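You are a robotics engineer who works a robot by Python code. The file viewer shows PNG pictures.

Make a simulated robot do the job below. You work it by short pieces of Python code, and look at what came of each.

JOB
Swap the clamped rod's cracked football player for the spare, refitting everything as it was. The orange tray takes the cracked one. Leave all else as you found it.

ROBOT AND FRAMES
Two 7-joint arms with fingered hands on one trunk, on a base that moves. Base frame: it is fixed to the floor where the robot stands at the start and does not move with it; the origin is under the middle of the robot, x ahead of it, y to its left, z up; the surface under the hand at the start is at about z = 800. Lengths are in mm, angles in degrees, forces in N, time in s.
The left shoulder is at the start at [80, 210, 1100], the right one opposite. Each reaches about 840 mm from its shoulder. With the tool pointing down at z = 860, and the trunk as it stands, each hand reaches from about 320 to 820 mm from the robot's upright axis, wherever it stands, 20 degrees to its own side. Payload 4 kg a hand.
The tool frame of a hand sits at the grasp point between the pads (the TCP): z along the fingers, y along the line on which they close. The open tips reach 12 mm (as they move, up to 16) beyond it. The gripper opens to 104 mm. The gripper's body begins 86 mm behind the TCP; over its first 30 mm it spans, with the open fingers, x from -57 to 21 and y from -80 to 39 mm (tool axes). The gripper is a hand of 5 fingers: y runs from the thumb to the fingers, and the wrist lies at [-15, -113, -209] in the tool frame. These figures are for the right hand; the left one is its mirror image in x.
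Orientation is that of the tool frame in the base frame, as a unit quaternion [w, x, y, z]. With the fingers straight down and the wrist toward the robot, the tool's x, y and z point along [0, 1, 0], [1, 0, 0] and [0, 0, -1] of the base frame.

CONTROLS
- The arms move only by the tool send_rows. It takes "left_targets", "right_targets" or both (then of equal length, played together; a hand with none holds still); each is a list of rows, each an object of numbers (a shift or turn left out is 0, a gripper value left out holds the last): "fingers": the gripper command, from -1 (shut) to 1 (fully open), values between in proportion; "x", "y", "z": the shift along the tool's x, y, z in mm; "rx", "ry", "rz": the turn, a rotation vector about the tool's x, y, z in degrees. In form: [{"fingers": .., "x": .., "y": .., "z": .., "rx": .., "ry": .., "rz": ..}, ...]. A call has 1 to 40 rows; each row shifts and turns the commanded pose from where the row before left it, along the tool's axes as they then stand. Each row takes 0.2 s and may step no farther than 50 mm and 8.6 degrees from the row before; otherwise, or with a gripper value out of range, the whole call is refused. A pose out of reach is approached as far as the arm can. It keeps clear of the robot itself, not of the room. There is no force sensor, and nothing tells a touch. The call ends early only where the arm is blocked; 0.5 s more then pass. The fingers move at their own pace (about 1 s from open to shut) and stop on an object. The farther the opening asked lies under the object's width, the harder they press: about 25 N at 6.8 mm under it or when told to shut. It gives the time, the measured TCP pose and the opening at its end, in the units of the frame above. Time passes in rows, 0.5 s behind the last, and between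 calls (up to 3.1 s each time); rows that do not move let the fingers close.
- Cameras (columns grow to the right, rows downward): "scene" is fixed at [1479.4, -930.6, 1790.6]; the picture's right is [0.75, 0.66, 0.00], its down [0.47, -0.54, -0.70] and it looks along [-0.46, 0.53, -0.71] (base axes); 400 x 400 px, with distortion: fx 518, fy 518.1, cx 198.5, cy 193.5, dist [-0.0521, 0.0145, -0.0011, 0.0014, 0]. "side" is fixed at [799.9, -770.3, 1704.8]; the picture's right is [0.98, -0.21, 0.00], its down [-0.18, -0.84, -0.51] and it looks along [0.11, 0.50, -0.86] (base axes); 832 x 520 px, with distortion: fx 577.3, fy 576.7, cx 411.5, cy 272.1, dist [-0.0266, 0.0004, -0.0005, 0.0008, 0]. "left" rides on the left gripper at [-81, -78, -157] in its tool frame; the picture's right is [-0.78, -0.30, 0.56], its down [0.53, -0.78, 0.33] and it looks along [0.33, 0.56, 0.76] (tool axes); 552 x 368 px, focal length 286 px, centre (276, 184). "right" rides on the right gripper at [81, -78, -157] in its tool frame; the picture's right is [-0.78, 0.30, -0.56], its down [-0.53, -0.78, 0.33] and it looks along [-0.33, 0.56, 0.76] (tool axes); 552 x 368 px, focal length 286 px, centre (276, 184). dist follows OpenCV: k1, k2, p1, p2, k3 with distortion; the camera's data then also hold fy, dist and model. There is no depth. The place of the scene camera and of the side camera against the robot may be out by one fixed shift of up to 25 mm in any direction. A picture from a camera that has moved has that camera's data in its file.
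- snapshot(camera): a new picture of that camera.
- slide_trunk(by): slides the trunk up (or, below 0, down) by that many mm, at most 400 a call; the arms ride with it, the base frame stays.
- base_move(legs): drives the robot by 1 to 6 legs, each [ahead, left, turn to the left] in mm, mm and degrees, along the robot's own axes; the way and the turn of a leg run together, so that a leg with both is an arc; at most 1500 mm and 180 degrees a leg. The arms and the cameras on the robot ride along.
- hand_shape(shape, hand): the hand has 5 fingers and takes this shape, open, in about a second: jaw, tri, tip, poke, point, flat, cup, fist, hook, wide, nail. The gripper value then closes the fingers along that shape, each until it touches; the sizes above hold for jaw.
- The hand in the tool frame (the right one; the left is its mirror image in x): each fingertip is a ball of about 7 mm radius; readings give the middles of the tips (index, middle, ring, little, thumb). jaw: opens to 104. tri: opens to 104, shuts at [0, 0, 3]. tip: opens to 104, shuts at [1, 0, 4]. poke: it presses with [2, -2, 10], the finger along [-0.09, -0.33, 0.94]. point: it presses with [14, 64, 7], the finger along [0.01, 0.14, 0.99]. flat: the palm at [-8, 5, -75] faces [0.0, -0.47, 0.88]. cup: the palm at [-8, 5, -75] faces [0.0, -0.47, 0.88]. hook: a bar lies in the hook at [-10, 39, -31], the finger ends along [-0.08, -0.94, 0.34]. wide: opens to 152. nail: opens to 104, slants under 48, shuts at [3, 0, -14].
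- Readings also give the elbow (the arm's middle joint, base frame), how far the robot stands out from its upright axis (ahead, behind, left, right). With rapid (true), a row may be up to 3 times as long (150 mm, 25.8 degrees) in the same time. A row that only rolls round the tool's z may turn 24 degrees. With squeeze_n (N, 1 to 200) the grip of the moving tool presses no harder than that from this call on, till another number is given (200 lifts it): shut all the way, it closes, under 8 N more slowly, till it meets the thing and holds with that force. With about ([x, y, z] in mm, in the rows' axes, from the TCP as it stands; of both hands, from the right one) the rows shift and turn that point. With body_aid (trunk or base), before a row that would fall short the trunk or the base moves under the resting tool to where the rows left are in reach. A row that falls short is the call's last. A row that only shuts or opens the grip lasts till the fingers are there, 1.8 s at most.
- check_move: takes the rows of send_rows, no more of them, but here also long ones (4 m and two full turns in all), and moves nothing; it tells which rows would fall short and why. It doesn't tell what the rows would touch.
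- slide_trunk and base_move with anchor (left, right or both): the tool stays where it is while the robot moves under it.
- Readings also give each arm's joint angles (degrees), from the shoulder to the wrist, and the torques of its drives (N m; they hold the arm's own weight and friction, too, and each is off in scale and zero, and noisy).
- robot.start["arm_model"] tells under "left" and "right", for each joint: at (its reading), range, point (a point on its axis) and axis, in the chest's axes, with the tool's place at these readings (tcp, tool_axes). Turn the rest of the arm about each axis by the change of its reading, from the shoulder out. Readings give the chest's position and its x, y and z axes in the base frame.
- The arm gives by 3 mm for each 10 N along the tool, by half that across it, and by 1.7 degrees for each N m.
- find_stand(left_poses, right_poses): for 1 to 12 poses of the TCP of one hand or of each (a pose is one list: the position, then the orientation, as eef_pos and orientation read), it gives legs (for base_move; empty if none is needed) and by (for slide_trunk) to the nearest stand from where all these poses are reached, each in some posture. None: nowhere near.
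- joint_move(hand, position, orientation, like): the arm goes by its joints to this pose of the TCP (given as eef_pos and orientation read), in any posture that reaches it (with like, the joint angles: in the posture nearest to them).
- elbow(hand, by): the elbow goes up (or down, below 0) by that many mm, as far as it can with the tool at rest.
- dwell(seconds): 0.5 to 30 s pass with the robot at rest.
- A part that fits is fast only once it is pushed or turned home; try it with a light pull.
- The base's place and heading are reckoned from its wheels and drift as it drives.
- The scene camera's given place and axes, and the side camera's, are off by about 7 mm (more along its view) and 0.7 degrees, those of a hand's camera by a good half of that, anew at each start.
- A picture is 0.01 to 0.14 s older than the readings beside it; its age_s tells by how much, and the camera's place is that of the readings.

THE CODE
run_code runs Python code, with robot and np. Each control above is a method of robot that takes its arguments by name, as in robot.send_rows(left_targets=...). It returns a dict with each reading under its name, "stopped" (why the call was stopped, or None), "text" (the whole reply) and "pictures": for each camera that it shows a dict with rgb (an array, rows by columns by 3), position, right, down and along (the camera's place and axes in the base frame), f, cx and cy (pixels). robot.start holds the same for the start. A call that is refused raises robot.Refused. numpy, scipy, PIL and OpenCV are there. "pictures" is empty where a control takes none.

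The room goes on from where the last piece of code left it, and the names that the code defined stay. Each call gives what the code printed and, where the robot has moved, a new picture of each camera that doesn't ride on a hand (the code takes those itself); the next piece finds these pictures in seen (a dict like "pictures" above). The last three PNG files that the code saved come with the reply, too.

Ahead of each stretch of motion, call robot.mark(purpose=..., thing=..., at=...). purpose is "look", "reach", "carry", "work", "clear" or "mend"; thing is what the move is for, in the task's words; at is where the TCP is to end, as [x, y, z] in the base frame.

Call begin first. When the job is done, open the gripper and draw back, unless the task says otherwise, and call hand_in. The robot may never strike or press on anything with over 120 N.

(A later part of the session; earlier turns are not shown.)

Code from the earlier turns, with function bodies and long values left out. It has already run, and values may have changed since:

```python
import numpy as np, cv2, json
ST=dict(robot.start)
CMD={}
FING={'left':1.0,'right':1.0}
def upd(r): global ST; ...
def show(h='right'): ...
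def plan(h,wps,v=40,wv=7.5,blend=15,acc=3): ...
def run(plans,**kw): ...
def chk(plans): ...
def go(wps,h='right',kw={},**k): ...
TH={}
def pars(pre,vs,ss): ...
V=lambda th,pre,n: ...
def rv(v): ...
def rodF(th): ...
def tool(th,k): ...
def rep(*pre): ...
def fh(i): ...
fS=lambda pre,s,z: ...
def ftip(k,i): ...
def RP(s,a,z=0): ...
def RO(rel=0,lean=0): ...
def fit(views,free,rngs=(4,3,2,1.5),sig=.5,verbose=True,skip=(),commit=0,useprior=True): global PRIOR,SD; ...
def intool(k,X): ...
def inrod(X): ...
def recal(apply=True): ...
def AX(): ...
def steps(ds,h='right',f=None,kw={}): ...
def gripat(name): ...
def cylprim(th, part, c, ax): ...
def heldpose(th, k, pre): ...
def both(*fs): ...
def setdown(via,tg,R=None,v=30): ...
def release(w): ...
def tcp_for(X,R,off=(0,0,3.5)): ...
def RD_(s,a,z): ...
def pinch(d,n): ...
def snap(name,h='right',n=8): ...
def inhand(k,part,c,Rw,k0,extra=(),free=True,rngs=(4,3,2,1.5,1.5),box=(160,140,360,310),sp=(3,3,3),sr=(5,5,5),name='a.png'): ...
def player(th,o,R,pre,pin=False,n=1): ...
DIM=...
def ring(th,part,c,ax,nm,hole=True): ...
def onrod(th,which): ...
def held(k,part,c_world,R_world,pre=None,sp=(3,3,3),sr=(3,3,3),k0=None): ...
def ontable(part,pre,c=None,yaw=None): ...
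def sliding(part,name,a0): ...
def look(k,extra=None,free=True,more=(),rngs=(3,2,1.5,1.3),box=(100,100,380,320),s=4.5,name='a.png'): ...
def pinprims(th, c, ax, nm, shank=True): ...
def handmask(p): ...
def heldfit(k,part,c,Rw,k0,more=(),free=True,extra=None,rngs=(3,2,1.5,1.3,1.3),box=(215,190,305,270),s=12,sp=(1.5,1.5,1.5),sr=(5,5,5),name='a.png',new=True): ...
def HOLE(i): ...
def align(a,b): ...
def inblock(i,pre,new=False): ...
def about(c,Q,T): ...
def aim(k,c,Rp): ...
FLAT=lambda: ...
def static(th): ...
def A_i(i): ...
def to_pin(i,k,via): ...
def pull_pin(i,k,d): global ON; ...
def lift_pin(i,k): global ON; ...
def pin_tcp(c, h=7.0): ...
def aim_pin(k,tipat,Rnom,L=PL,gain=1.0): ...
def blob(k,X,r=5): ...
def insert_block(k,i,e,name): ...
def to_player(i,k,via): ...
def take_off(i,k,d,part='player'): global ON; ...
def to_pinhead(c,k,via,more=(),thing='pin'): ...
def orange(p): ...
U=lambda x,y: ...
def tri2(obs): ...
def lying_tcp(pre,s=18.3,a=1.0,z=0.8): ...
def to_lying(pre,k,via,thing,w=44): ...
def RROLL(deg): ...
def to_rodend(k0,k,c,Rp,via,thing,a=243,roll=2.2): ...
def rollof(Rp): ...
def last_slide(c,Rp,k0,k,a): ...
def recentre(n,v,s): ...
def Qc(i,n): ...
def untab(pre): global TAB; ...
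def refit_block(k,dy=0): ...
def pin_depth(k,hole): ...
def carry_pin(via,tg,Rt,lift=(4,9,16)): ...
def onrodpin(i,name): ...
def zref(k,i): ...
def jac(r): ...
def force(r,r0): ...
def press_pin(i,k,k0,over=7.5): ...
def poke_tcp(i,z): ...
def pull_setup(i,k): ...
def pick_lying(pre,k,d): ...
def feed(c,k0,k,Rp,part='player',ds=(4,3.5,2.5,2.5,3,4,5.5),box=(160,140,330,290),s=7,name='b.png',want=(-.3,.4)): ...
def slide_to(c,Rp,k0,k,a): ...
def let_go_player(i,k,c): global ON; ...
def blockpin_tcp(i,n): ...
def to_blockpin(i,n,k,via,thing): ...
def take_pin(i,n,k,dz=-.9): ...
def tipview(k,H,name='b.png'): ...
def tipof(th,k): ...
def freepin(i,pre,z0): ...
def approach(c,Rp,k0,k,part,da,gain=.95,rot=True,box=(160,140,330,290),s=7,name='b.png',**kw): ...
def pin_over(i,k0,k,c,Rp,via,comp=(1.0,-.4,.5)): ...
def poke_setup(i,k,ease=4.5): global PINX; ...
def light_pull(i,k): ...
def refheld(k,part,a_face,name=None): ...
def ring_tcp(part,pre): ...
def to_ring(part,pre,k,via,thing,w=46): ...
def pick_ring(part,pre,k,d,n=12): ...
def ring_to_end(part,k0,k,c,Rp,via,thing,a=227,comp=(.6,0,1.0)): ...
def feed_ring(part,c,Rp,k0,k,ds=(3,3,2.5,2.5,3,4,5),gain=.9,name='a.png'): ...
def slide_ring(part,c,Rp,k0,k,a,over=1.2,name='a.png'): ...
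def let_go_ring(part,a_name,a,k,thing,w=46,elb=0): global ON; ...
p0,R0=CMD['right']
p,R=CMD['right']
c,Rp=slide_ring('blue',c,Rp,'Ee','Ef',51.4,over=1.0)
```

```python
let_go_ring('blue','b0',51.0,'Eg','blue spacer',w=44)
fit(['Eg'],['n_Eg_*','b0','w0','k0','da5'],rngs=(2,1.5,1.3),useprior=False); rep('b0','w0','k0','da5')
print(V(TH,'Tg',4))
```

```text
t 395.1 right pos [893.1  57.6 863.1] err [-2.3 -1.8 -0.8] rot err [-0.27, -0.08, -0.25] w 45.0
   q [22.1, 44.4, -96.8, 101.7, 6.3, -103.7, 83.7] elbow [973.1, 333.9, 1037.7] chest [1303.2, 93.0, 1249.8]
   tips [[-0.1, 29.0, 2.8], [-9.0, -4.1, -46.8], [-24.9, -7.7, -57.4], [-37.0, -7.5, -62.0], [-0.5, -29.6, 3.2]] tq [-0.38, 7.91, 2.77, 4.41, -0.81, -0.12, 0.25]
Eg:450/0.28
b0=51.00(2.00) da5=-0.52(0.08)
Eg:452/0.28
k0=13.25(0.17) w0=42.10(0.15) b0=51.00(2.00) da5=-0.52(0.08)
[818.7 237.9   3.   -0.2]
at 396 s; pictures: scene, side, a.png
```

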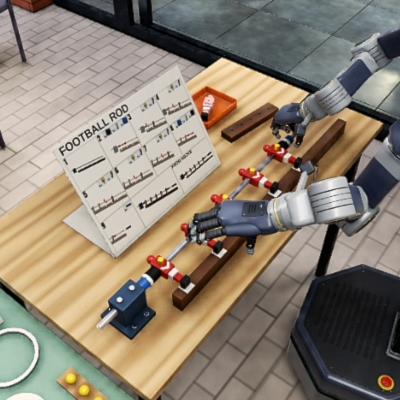

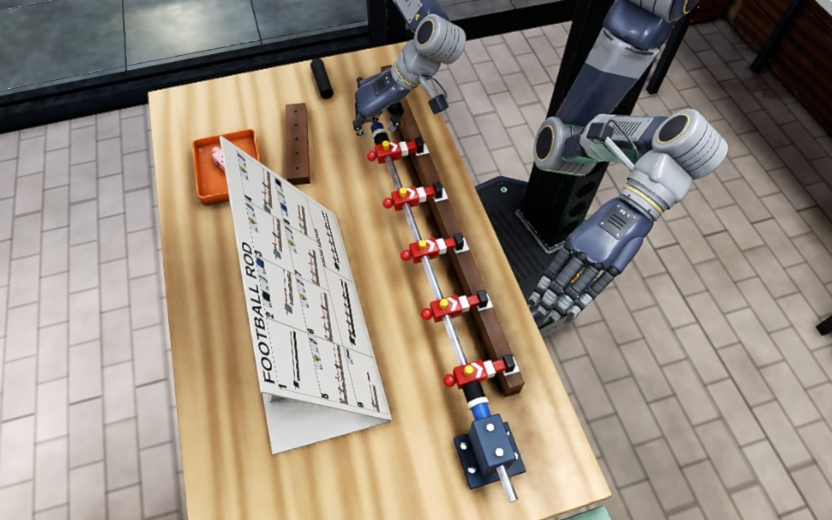

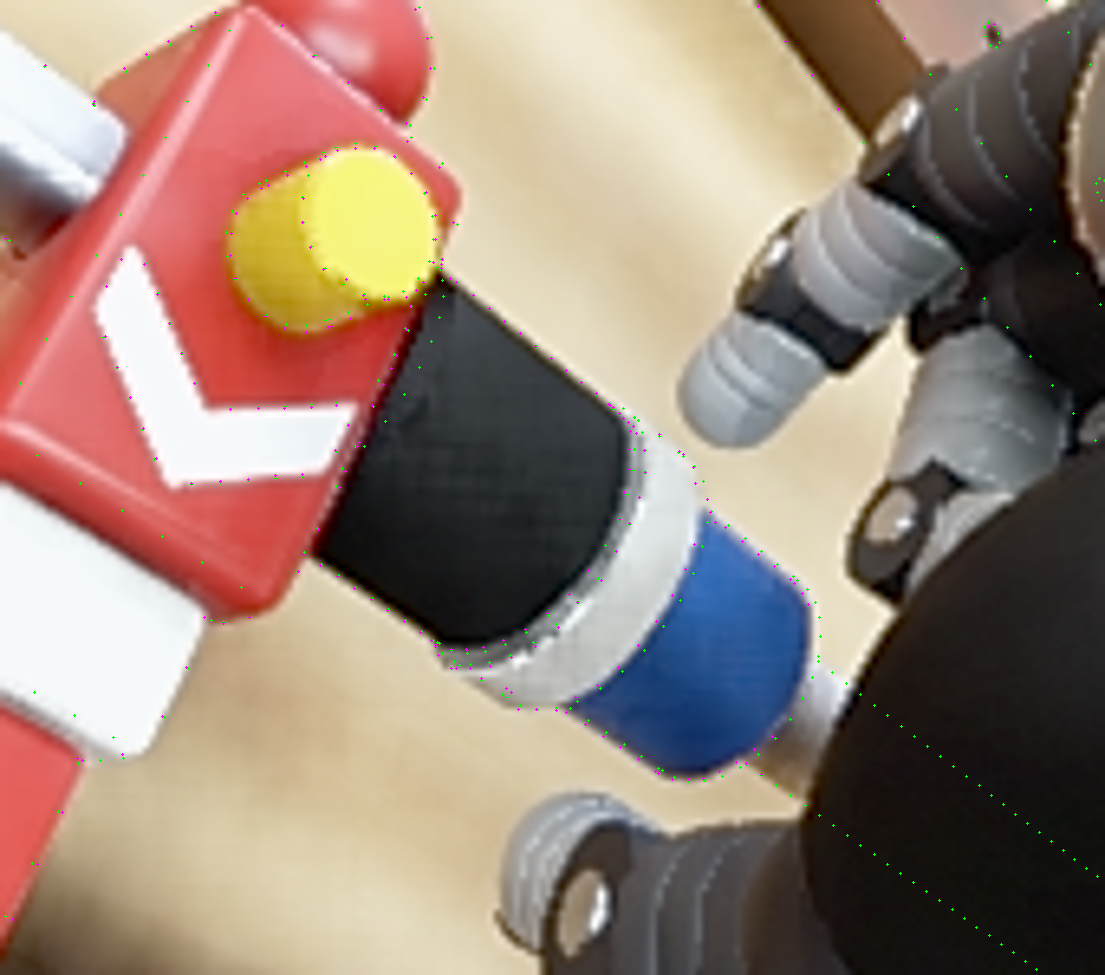

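```python
def grip_tcp():
    x=V(TH,'Tg',4); R=rv([0,0,x[2]-TH['ryaw']])@RO(0,0)
    X=np.array([x[0],x[1],TH['tab']+14.7+x[3]])
    return tcp_for(X,R,(50.5,0.0,3.4)),R
print(DIM.keys(), [k for k in TH if k.startswith('g') or k.startswith('b')][:30])
tg,R=grip_tcp(); print(tg,R)
p0,R0=CMD['right']
wps=[(p0+[0,3,22],R0),(p0+[-14,40,40],R0),(tg+[8,-22,62],R),(tg+[0,0,38],R)]
pl=plan('right',wps,v=42,wv=8)
print(chk({'right':pl+[(tg,R,None)]})['text'])
```

```text
dict_keys(['grip', 'blue', 'white', 'black']) ['b1', 'br', 'g0', 'g1', 'g2', 'gr', 'bl', 'bw', 'bh', 'bp', 'b0']
[816.1 288.3 818. ] [[ 0.1 -1.   0. ]
 [-1.  -0.1  0. ]
 [ 0.   0.  -1. ]]
check: every row is in reach
right fingertips at the last pose, as now bent (base frame): [[786.0, 286.0, 814.0], [819.0, 297.0, 864.0], [821.0, 313.0, 873.0], [821.0, 324.0, 879.0], [845.0, 289.0, 814.0]]
every row is in reach
right fingertips at the last pose, as now bent (base frame): [[786.0, 286.0, 814.0], [819.0, 297.0, 864.0], [821.0, 313.0, 873.0], [821.0, 324.0, 879.0], [845.0, 289.0, 814.0]]
at 396 s; pictures: scene, side
```

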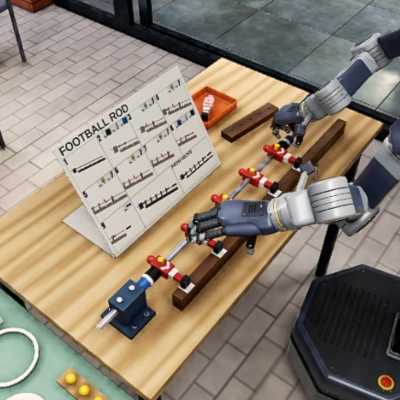

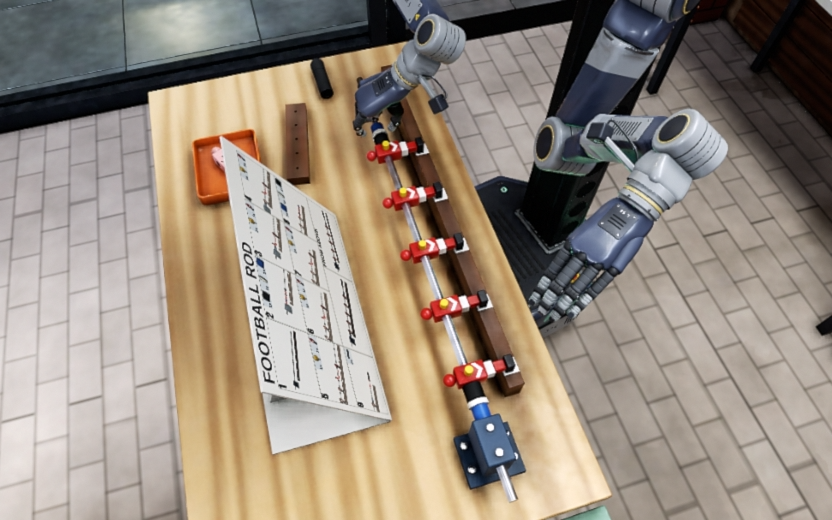

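```python
robot.mark(purpose='reach',thing='handle grip',at=tg.tolist())
run({'right':pl}); show()
upd(robot.hand_shape(shape='tri',hand='right')); FING['right']=1.0; show()
x=V(TH,'Tg',4); pars('Tg',list(x),[2,2,2,.25])
look('Fa',more=('Tg*',),box=(100,110,400,330),s=4)
tg,R=grip_tcp(); d=tg-tool(TH,'Fa')[0]; print(d)
```

```text
t 398.5 right pos [814.2 286.6 854.9] err [-1.9 -1.7 -1.1] rot err [0.16, 0.0, -0.3] w 45.2
   q [84.6, 61.6, -116.4, 109.6, 21.2, -55.1, 59.8] elbow [1110.5, 539.1, 1119.9] chest [1303.9, 95.5, 1250.2]
   tips [[-0.1, 29.0, 2.8], [-9.0, -4.1, -46.8], [-24.6, -7.4, -55.1], [-35.8, -8.3, -61.8], [-0.5, -29.6, 3.2]] tq [0.08, 7.13, 3.78, 4.09, -0.65, 0.48, 0.32]
t 399.4 right pos [814.1 285.7 852.5] err [-2.  -2.6 -3.5] rot err [0.16, 0.0, -0.3] w 95.7
   q [84.7, 61.6, -116.5, 109.6, 21.1, -55.1, 59.8] elbow [1112.8, 539.0, 1116.2] chest [1303.9, 95.5, 1250.2]
   tips [[8.1, 57.5, 2.9], [-9.4, 52.8, 4.6], [-24.6, -7.4, -55.1], [-35.8, -8.3, -61.8], [-0.6, -58.9, 2.2]] tq [-0.43, 8.15, 3.96, 4.06, -0.59, 0.48, 0.23]
Fa:231/0.12
Fa pinch in rod [-73.61, 291.4, -9.07] true-cmd [-1.61, -1.33, -1.75] [0.26, 0.02, -0.37]
Tg0=819.22(0.12) Tg1=238.06(0.10) Tg2=3.06(0.11) Tg3=0.43(0.17)
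[  2.    1.6 -35.6]
at 399 s; pictures: scene, side, a.png
```

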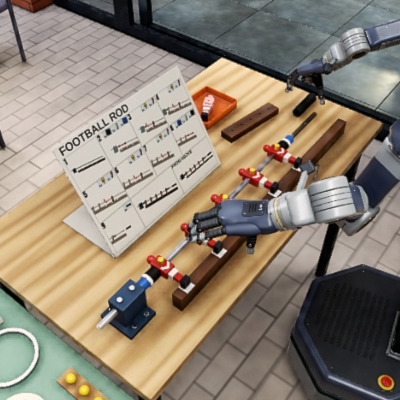

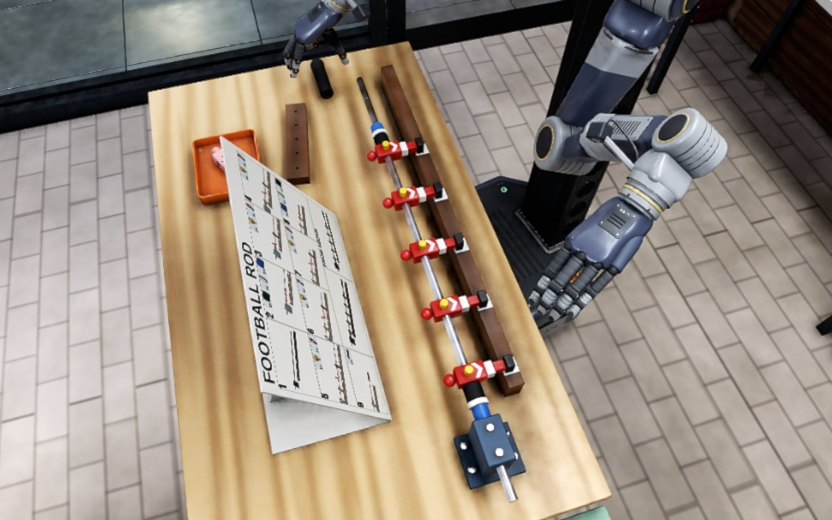

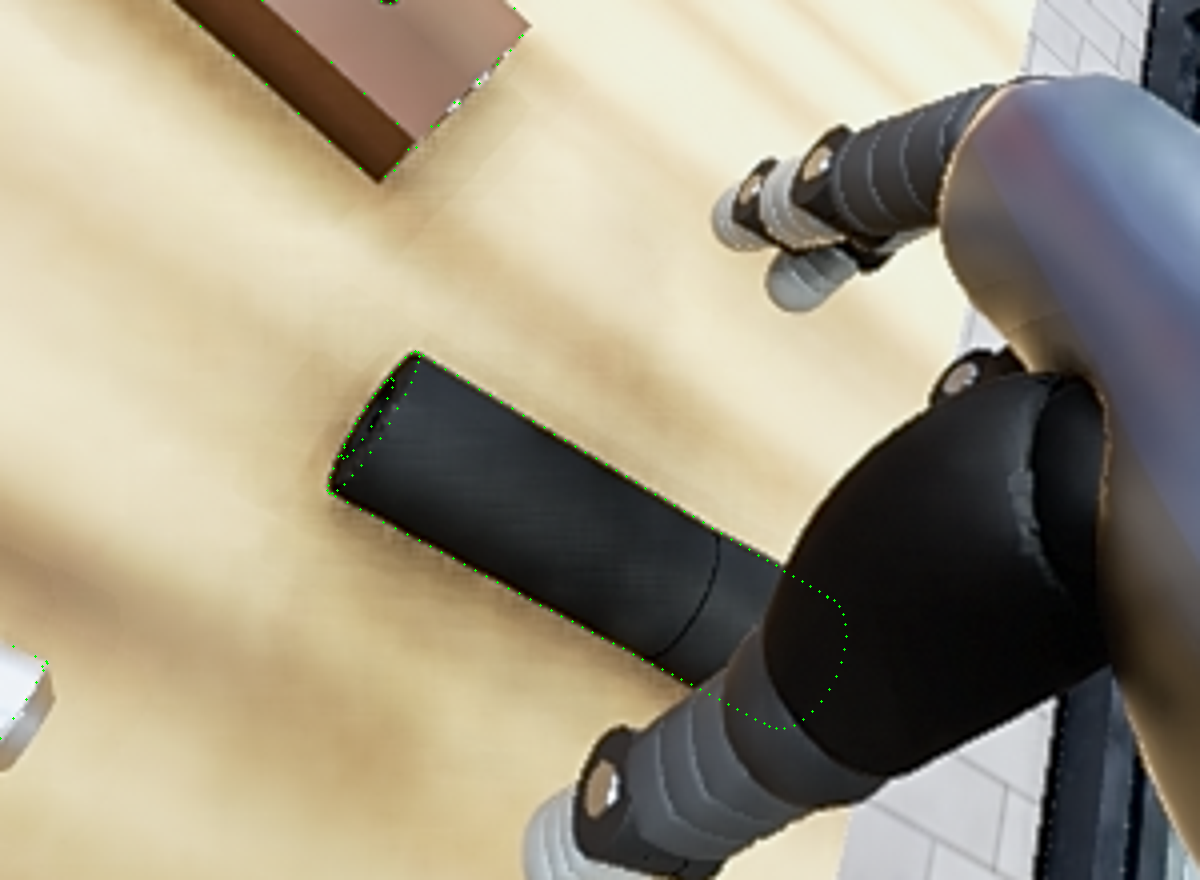

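```python
print([ (j['range'] if isinstance(j,dict) else j) for j in robot.start['arm_model']['right']['joints']] if 'joints' in robot.start['arm_model']['right'] else robot.start['arm_model']['right'])
p0,R0=CMD['right']; p1=p0+d*[.8,.6,1]+[0,0,-.5]
go([(p0+(p1-p0)*[.8,.8,.5],R,58),(p1,R,48)],v=12)
look('Fb',more=('Tg*',),box=(130,130,380,310),s=5)
tg,R=grip_tcp(); d=tg-tool(TH,'Fb')[0]; print(d)
```

```text
{'at': [54.85, 56.49, -25.48, 107.87, 45.89, -115.4, 3.62], 'range': [[-107.0, 107.0], [-66.0, 124.0], [-147.0, 147.0], [2.0, 147.0], [-164.0, 164.0], [-115.0, 115.0], [-172.0, 172.0]], 'point': [[76.9, -208.6, 70.6], [77.1, -208.6, 0.6], [120.4, -270.1, -48.9], [208.8, -410.2, -179.5], [239.7, -390.6, -88.5], [333.1, -378.8, 92.4], [375.5, -378.9, 36.7]], 'axis': [[0.0027, -0.0012, -1.0], [-0.8177, -0.5757, -0.0015], [0.4815, -0.6825, -0.5499], [-0.6023, -0.7135, 0.358], [0.4582, 0.0583, 0.887], [0.0501, -0.998, 0.0397], [0.6052, -0.0013, -0.7961]], 'slides': [False, False, False, False, False, False, False], 'tcp': [447.5, -364.1, -116.4], 'tool_axes': [[0.0001, 1.0, -0.0015], [1.0, -0.0001, 0.0042], [0.0042, -0.0015, -1.0]]}
t 400.9 right pos [815.9 288.1 819. ] err [-1.8 -1.1 -0.9] rot err [0.24, 0.09, -0.39] w 51.2
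   q [86.0, 57.4, -120.1, 104.9, 16.0, -51.1, 60.2] elbow [1119.3, 531.1, 1095.9] chest [1304.0, 95.5, 1250.2]
   tips [[8.7, 32.9, 3.8], [-9.4, 31.8, 4.5], [-23.7, -6.5, -55.3], [-35.8, -8.3, -61.8], [0.0, -33.6, 2.4]] tq [-0.39, 7.39, 3.93, 5.01, -0.51, 0.36, 0.22]
Fb:191/0.13
Fb pinch in rod [-71.51, 292.8, -44.18] true-cmd [-1.17, -0.84, -0.77] [0.26, 0.01, -0.45]
Tg0=819.28(0.13) Tg1=238.00(0.10) Tg2=3.09(0.12) Tg3=0.49(0.17)
[ 0.   0.1 -0.4]
at 401 s; pictures: scene, side, a.png
```

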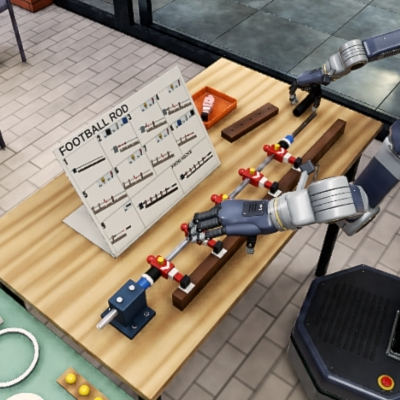

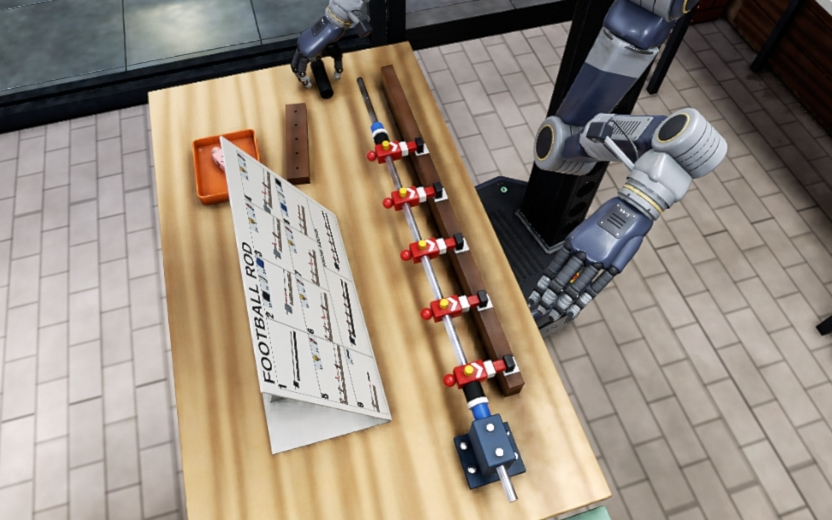

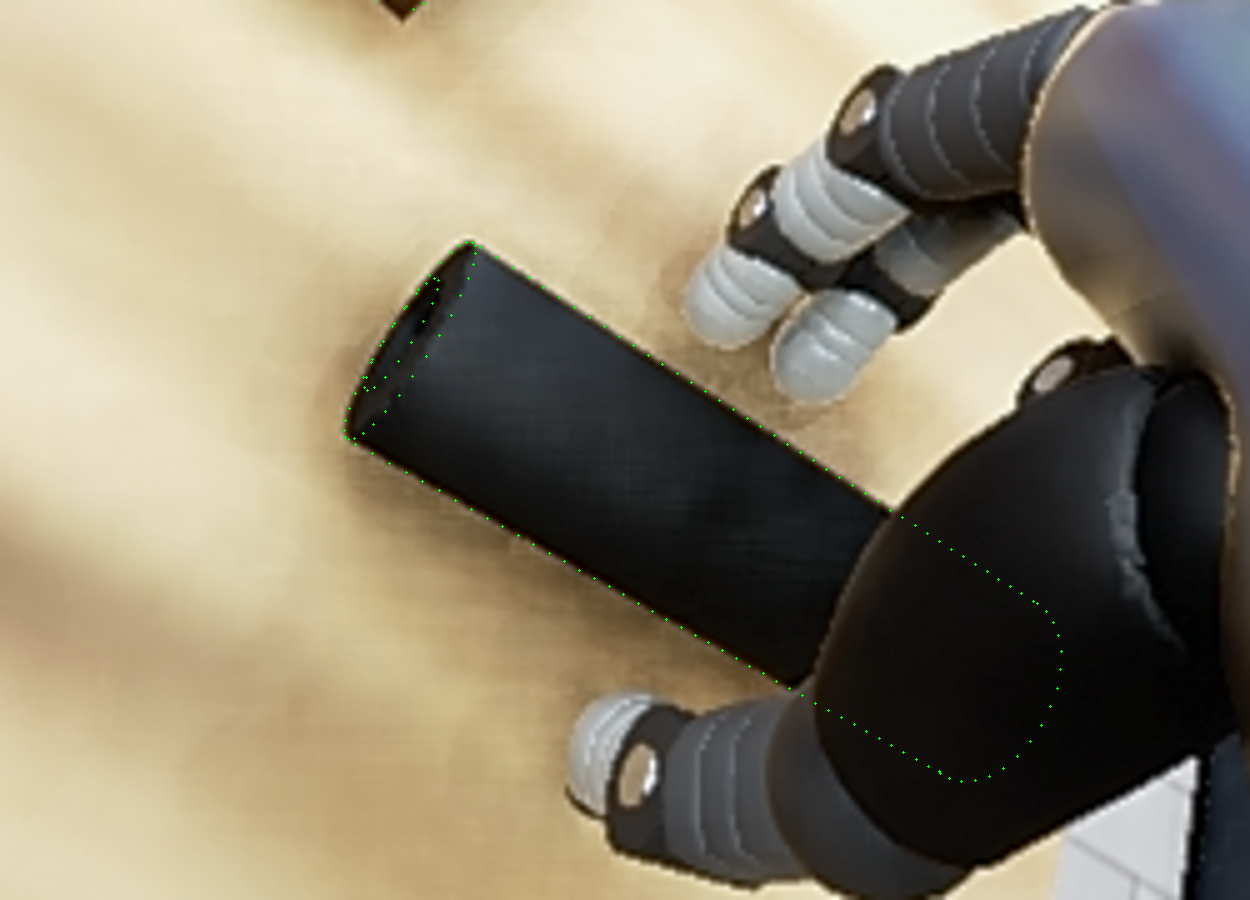

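```python
pinch([0,0,-.5],25); untab('Tgrip'); x=V(TH,'Tg',4)
c=np.array([x[0],x[1],TH['tab']+14.7+x[3]])
GBOX=dict(box=(130,120,380,310),s=5)
c,Rp=heldfit('Fc','grip',c,rv([0,0,x[2]]),None,free=False,sp=(1.2,1.2,.5),sr=(1,1,2.5),**GBOX)
```

```text
t 402.4 right pos [816.9 288.9 818.1] err [-0.8 -0.3 -1.3] rot err [0.24, 0.09, -0.39] w 23.0
   q [86.1, 57.4, -120.2, 104.8, 16.0, -50.9, 60.2] elbow [1119.3, 531.1, 1095.9] chest [1303.9, 95.5, 1250.2]
   tips [[9.1, 17.7, 4.4], [-9.4, 19.0, 4.1], [-25.7, -7.4, -57.3], [-36.1, -8.8, -64.4], [-0.4, -19.8, 2.5]] tq [-0.3, 7.5, 3.8, 4.37, -0.64, 0.51, 0.22]
removed 1
Fc:171/0.09
h_Fc_0=51.10(0.11) h_Fc_1=-1.67(0.22) h_Fc_2=2.48(0.38) h_Fc_3=0.37(0.43) h_Fc_4=0.00(1.00) h_Fc_5=0.13(0.31)
part in rod [-69.09, 242.2, -43.9] rot [ 0.5 -0.1  1.5] true-cmd [-1.28, -0.38, -0.68]
at 402 s; pictures: scene, side, a.png
```

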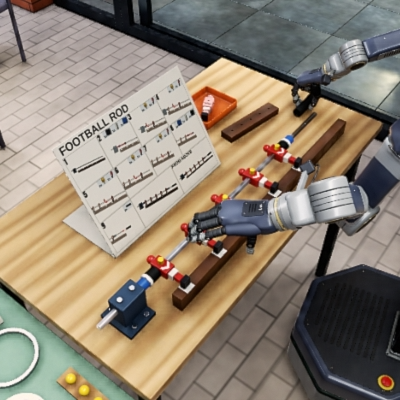

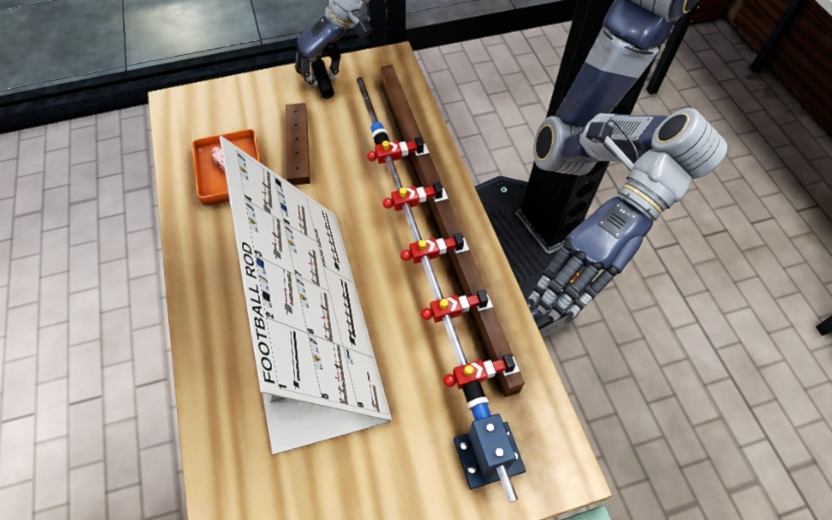

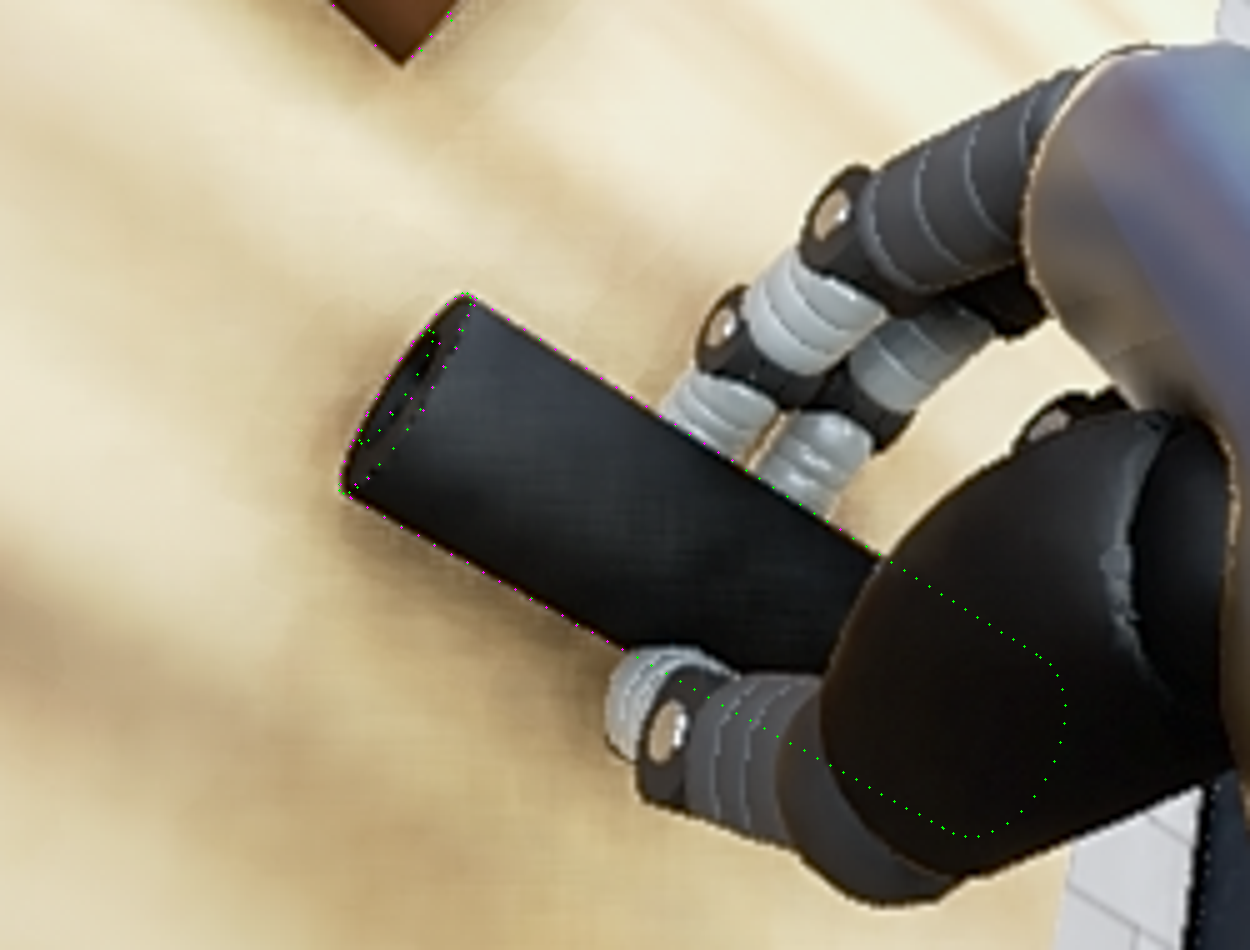

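```python
tg,Rt=aim('Fc',RP(0,228,0),rodF(TH)[1]); tg=tg+RD_(1.0,0,.6)
p0,R0=CMD['right']
wps=[(p0+[0,0,14],R0),(p0+[16,-2,38],R0),(tg+RD_(-6,8,2),Rt),(tg,Rt)]
pl=plan('right',wps,v=26)
r=chk({'right':pl+[(tg-AX()*x,Rt,None) for x in (20,40,60,85)]})
if 'every row is in reach' in r['text']:
    robot.mark(purpose='carry',thing='handle grip',at=tg.tolist())
    run({'right':pl}); show()
    c,Rp=heldfit('Fd','grip',c,Rp,'Fc',sp=(.6,.8,.8),sr=(2.5,2.5,2.5),**GBOX); print('axis',np.round(np.degrees(rodF(TH)[1].T@Rp[:,1])[[0,2]],1))
```

```text
check: every row is in reach
right fingertips at the last pose, as now bent (base frame): [[871.0, 182.0, 858.0], [870.0, 200.0, 858.0], [896.0, 216.0, 919.0], [897.0, 227.0, 926.0], [909.0, 192.0, 859.0]]
t 404.0 right pos [887.  276.4 861.9] err [-1.2 -0.4 -0.9] rot err [0.01, 0.32, -0.33] w 20.8
   q [96.6, 59.3, -127.9, 123.0, 9.4, -60.9, 65.6] elbow [1164.4, 547.6, 1108.2] chest [1304.1, 95.4, 1249.8]
   tips [[9.1, 17.7, 4.4], [-9.8, 17.0, 4.5], [-24.6, -4.5, -65.1], [-36.4, -5.3, -70.9], [-0.4, -19.8, 2.5]] tq [-0.72, 5.91, 3.48, 5.14, -0.64, 0.37, 0.23]
Fd:269/0.07
h_Fd_0=51.05(0.12) h_Fd_1=-1.05(0.26) h_Fd_2=2.85(0.46) h_Fd_3=0.39(0.45) h_Fd_4=-0.00(2.50) h_Fd_5=-0.20(0.33)
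part in rod [-1.46, 227.74, 0.27] rot [ 0.5  0.2 -0.6] true-cmd [-1.5, -0.32, 0.09]
axis [0.6 0.5]
at 404 s; pictures: scene, side, a.png
```

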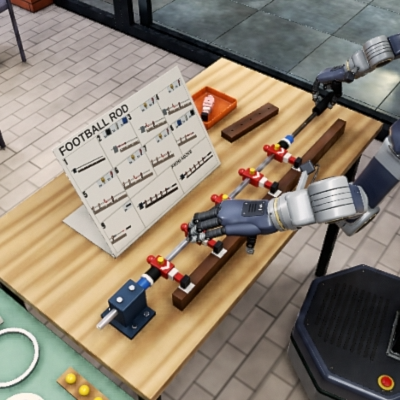

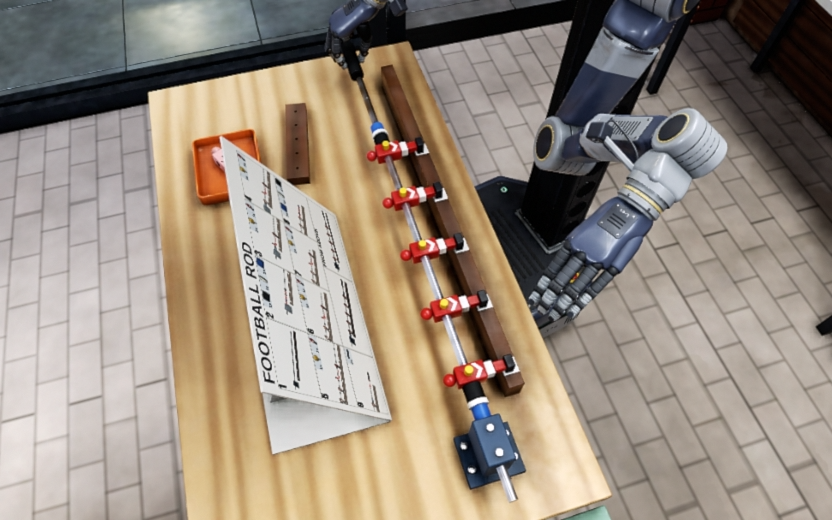

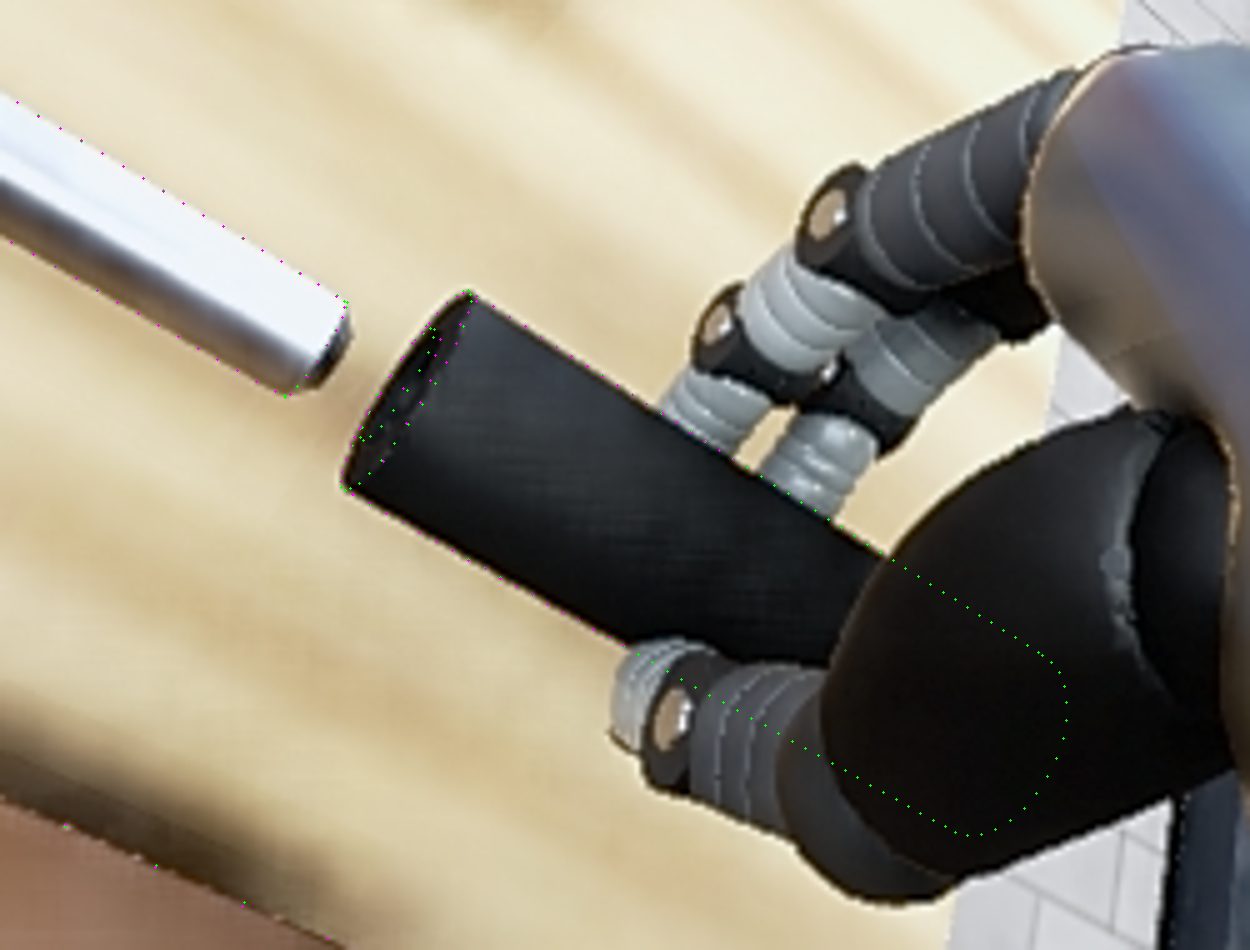

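```python
def feed_grip(c,Rp,k0,k,ds,gain=.9,rg=.7):
    e=inrod(c); Rr=rodF(TH)[1]; ax=Rr.T@Rp[:,1]
    Q=Rr@rv(rg*np.degrees(np.cross(ax,[0,1,0])))@Rr.T
    p1,R1=about(c,Q,CMD['right']); p1=p1+RD_(-e[0]*gain,0,-e[2]*gain); r0=ST
    run({'right':[(p1-AX()*x,R1,None) for x in np.cumsum(ds)]}); show(); force(ST,r0)
    c,Rp=heldfit(k,'grip',c,Rp,k0,sp=(1.5,.8,.8),sr=(2,2,2),rngs=(5,3,2,1.5,1.3),**GBOX); print('axis',np.round(np.degrees(Rr.T@Rp[:,1])[[0,2]],1),'wanted a',round(e[1]-sum(ds),1)); return c,Rp
robot.mark(purpose='work',thing='handle grip',at=(CMD['right'][0]-AX()*79).tolist())
RG0=ST
c,Rp=feed_grip(c,Rp,'Fd','Fe',(2,2.5,2.5,2,2,2.5,3,3.5))
```

```text
t 406.0 right pos [888.  256.8 861.6] err [-1.7 -0.  -0.7] rot err [0.17, 0.16, -0.08] w 20.5
   q [91.0, 59.0, -128.3, 123.0, 7.8, -63.9, 70.4] elbow [1140.7, 540.9, 1107.4] chest [1304.1, 95.5, 1250.4]
   tips [[9.1, 17.7, 4.4], [-9.8, 17.0, 4.5], [-24.6, -4.5, -65.1], [-36.4, -5.3, -70.9], [-0.4, -19.8, 2.5]] tq [-0.57, 5.83, 3.45, 5.64, -0.66, 0.24, 0.22]
force on hand (s,a,z) [-1.3 -0.5 -1.8]
Fe:261/0.09
h_Fe_0=50.97(0.13) h_Fe_1=-1.34(0.26) h_Fe_2=3.31(0.47) h_Fe_3=1.20(0.47) h_Fe_4=-0.00(2.00) h_Fe_5=-0.08(0.34)
part in rod [-0.28, 208.24, -0.93] rot [ 1.5  0.1 -0.1] true-cmd [-2.07, 0.08, -0.27]
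axis [0.1 1.5] wanted a 207.7
at 406 s; pictures: scene, side, a.png
```

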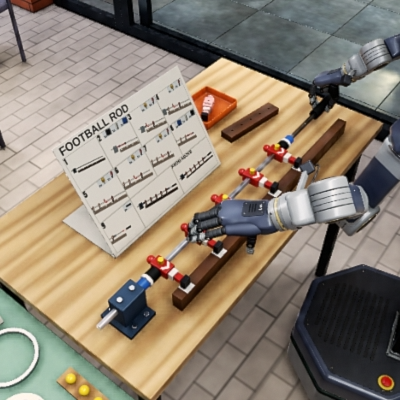

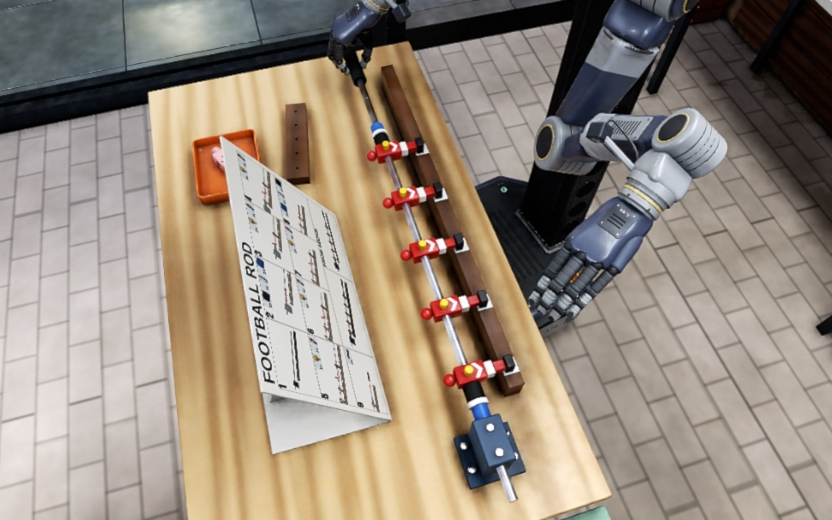

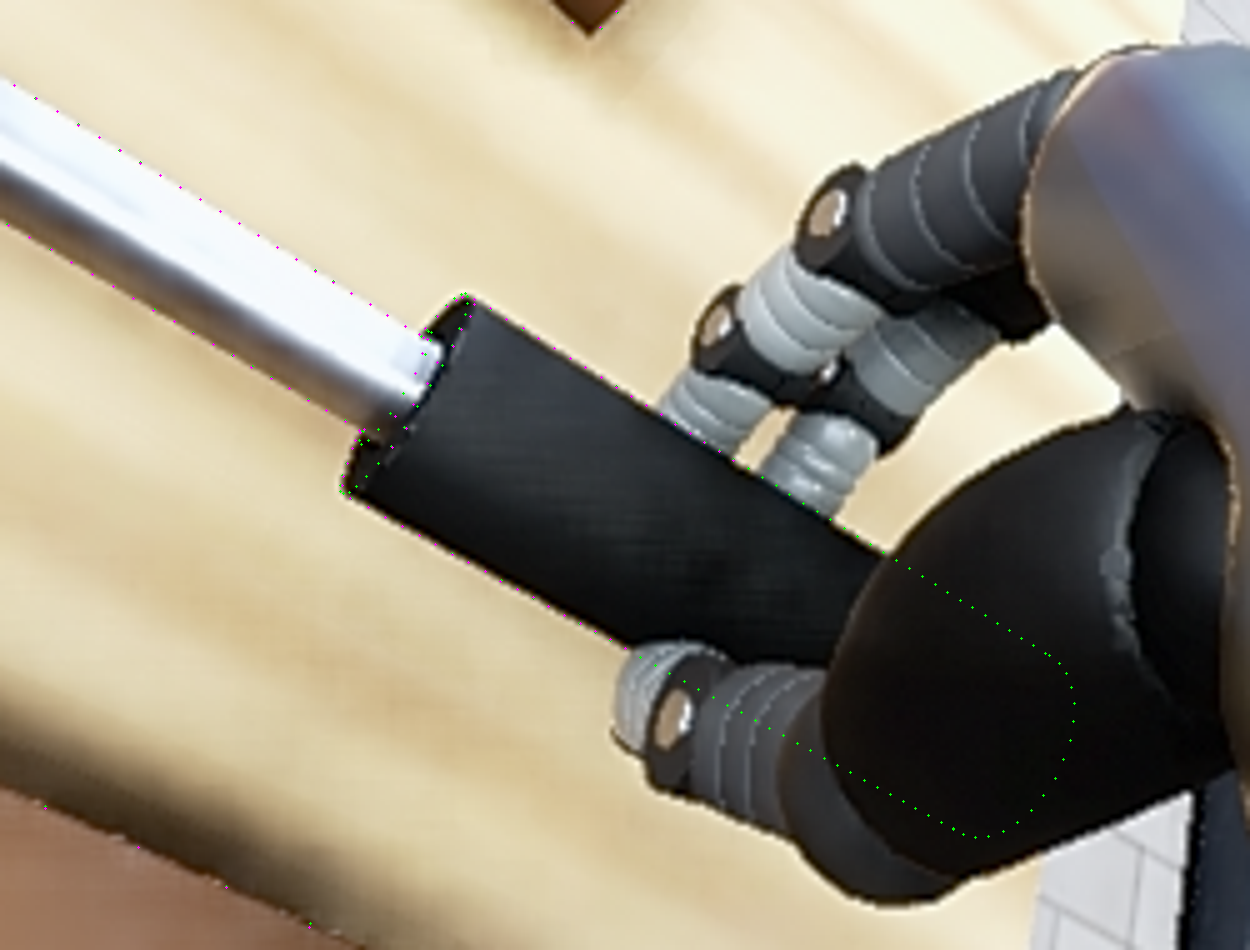

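```python
c,Rp=feed_grip(c,Rp,'Fe','Ff',(5,8,10,10,8,6,5,4,3,2),gain=.3,rg=.3)
```

```text
t 408.2 right pos [890.1 197.2 860.9] err [-1.4  1.3 -1.3] rot err [0.13, 0.17, -0.36] w 20.6
   q [80.5, 48.3, -124.7, 121.5, 2.9, -75.1, 72.2] elbow [1104.9, 501.6, 1060.5] chest [1304.0, 95.3, 1250.8]
   tips [[7.1, 18.1, 4.2], [-9.8, 17.0, 4.5], [-25.9, -4.7, -65.1], [-36.4, -5.3, -70.9], [-1.5, -19.8, 2.8]] tq [-1.91, 3.0, 2.3, 6.3, -0.34, 1.31, 0.5]
force on hand (s,a,z) [1.2 5.6 2.7]
Ff:376/0.11
h_Ff_0=49.87(0.13) h_Ff_1=-0.66(0.26) h_Ff_2=3.76(0.48) h_Ff_3=1.62(0.43) h_Ff_4=0.00(2.00) h_Ff_5=-1.52(0.30)
part in rod [-0.46, 149.63, -0.97] rot [ 2.6  0.2 -1.7] true-cmd [-1.54, 1.37, -0.17]
axis [1.7 2.6] wanted a 147.2
at 408 s; pictures: scene, side, a.png
```

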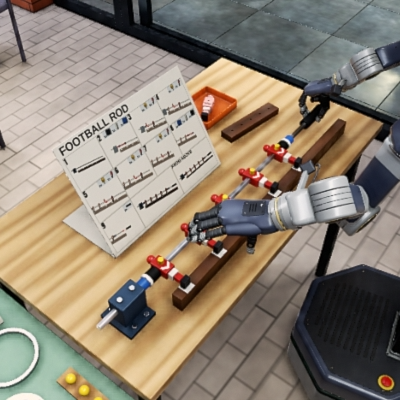

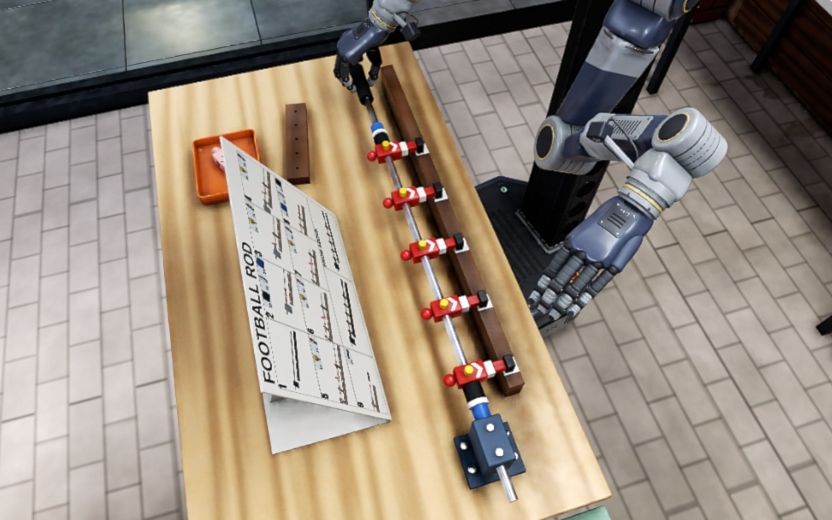

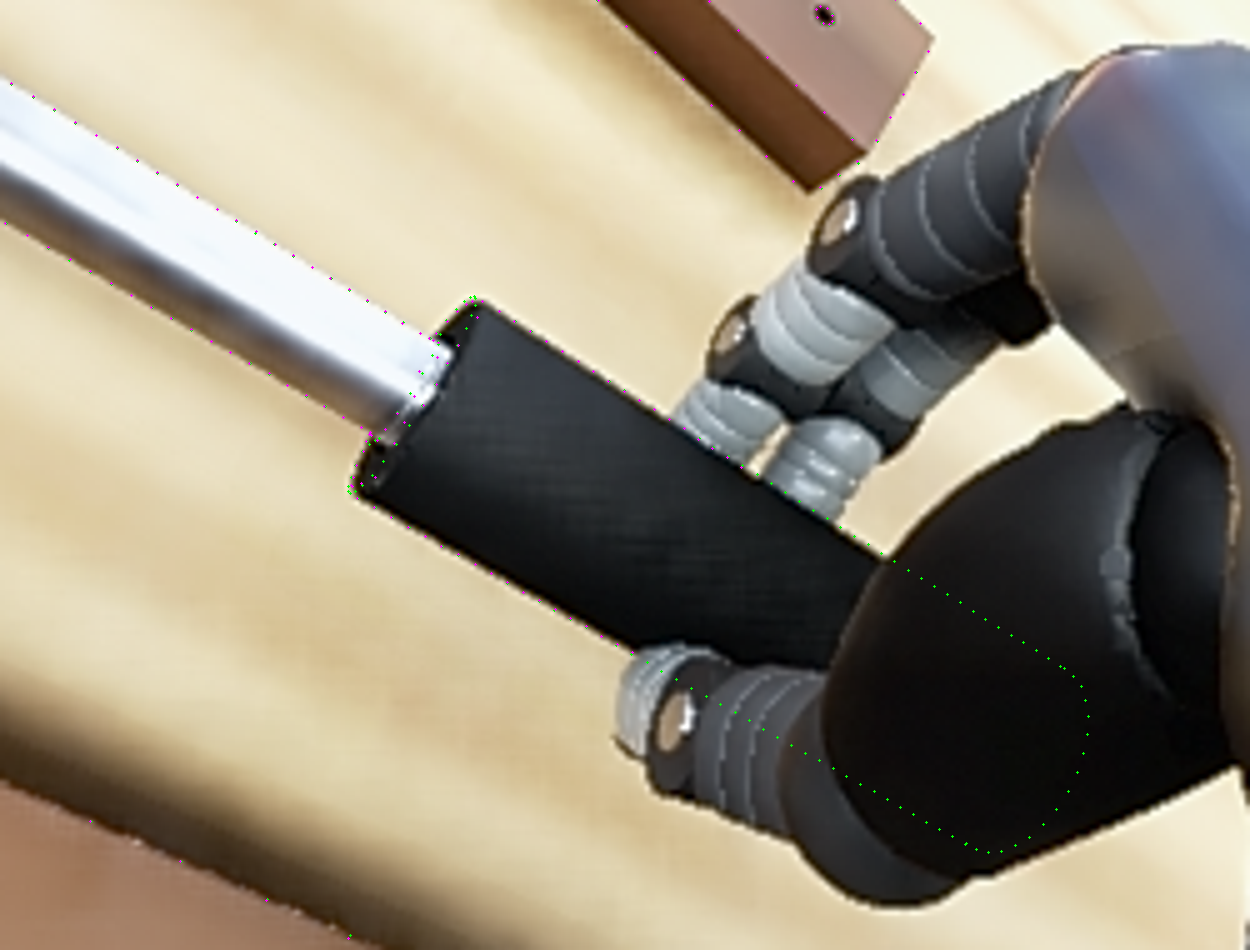

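```python
r1=ST
steps([-AX()*1.5,-AX()*1.5,-AX()*1.5,[0,0,0]]); force(ST,RG0)
c,Rp=heldfit('Fg','grip',c,Rp,'Ff',sp=(2,.8,.8),sr=(1.5,1.5,1.5),rngs=(5,3,2,1.5,1.3),box=(170,150,290,250),s=10)
```

```text
t 409.0 right pos [889.7 194.4 862.9] err [-2.   3.   0.7] rot err [0.45, 0.17, -0.36] w 20.8
   q [79.7, 47.6, -124.1, 121.4, 2.7, -76.2, 72.2] elbow [1103.8, 496.5, 1057.4] chest [1305.7, 95.3, 1249.6]
   tips [[7.1, 18.1, 4.2], [-9.8, 17.0, 4.5], [-25.9, -4.7, -65.1], [-36.4, -5.3, -70.9], [-2.4, -20.1, 2.9]] tq [-2.81, 1.65, 1.87, 7.51, -0.19, 2.44, 0.6]
force on hand (s,a,z) [0.8 9.5 0.8]
Fg:378/0.13
h_Fg_0=49.04(0.14) h_Fg_1=-0.92(0.26) h_Fg_2=4.17(0.48) h_Fg_3=0.24(0.41) h_Fg_4=-0.00(1.50) h_Fg_5=0.26(0.30)
part in rod [-0.43, 148.45, -1.03] rot [ 3.1  0.1 -1.7] true-cmd [-1.55, 3.86, 0.44]
at 409 s; pictures: scene, side, a.png
```

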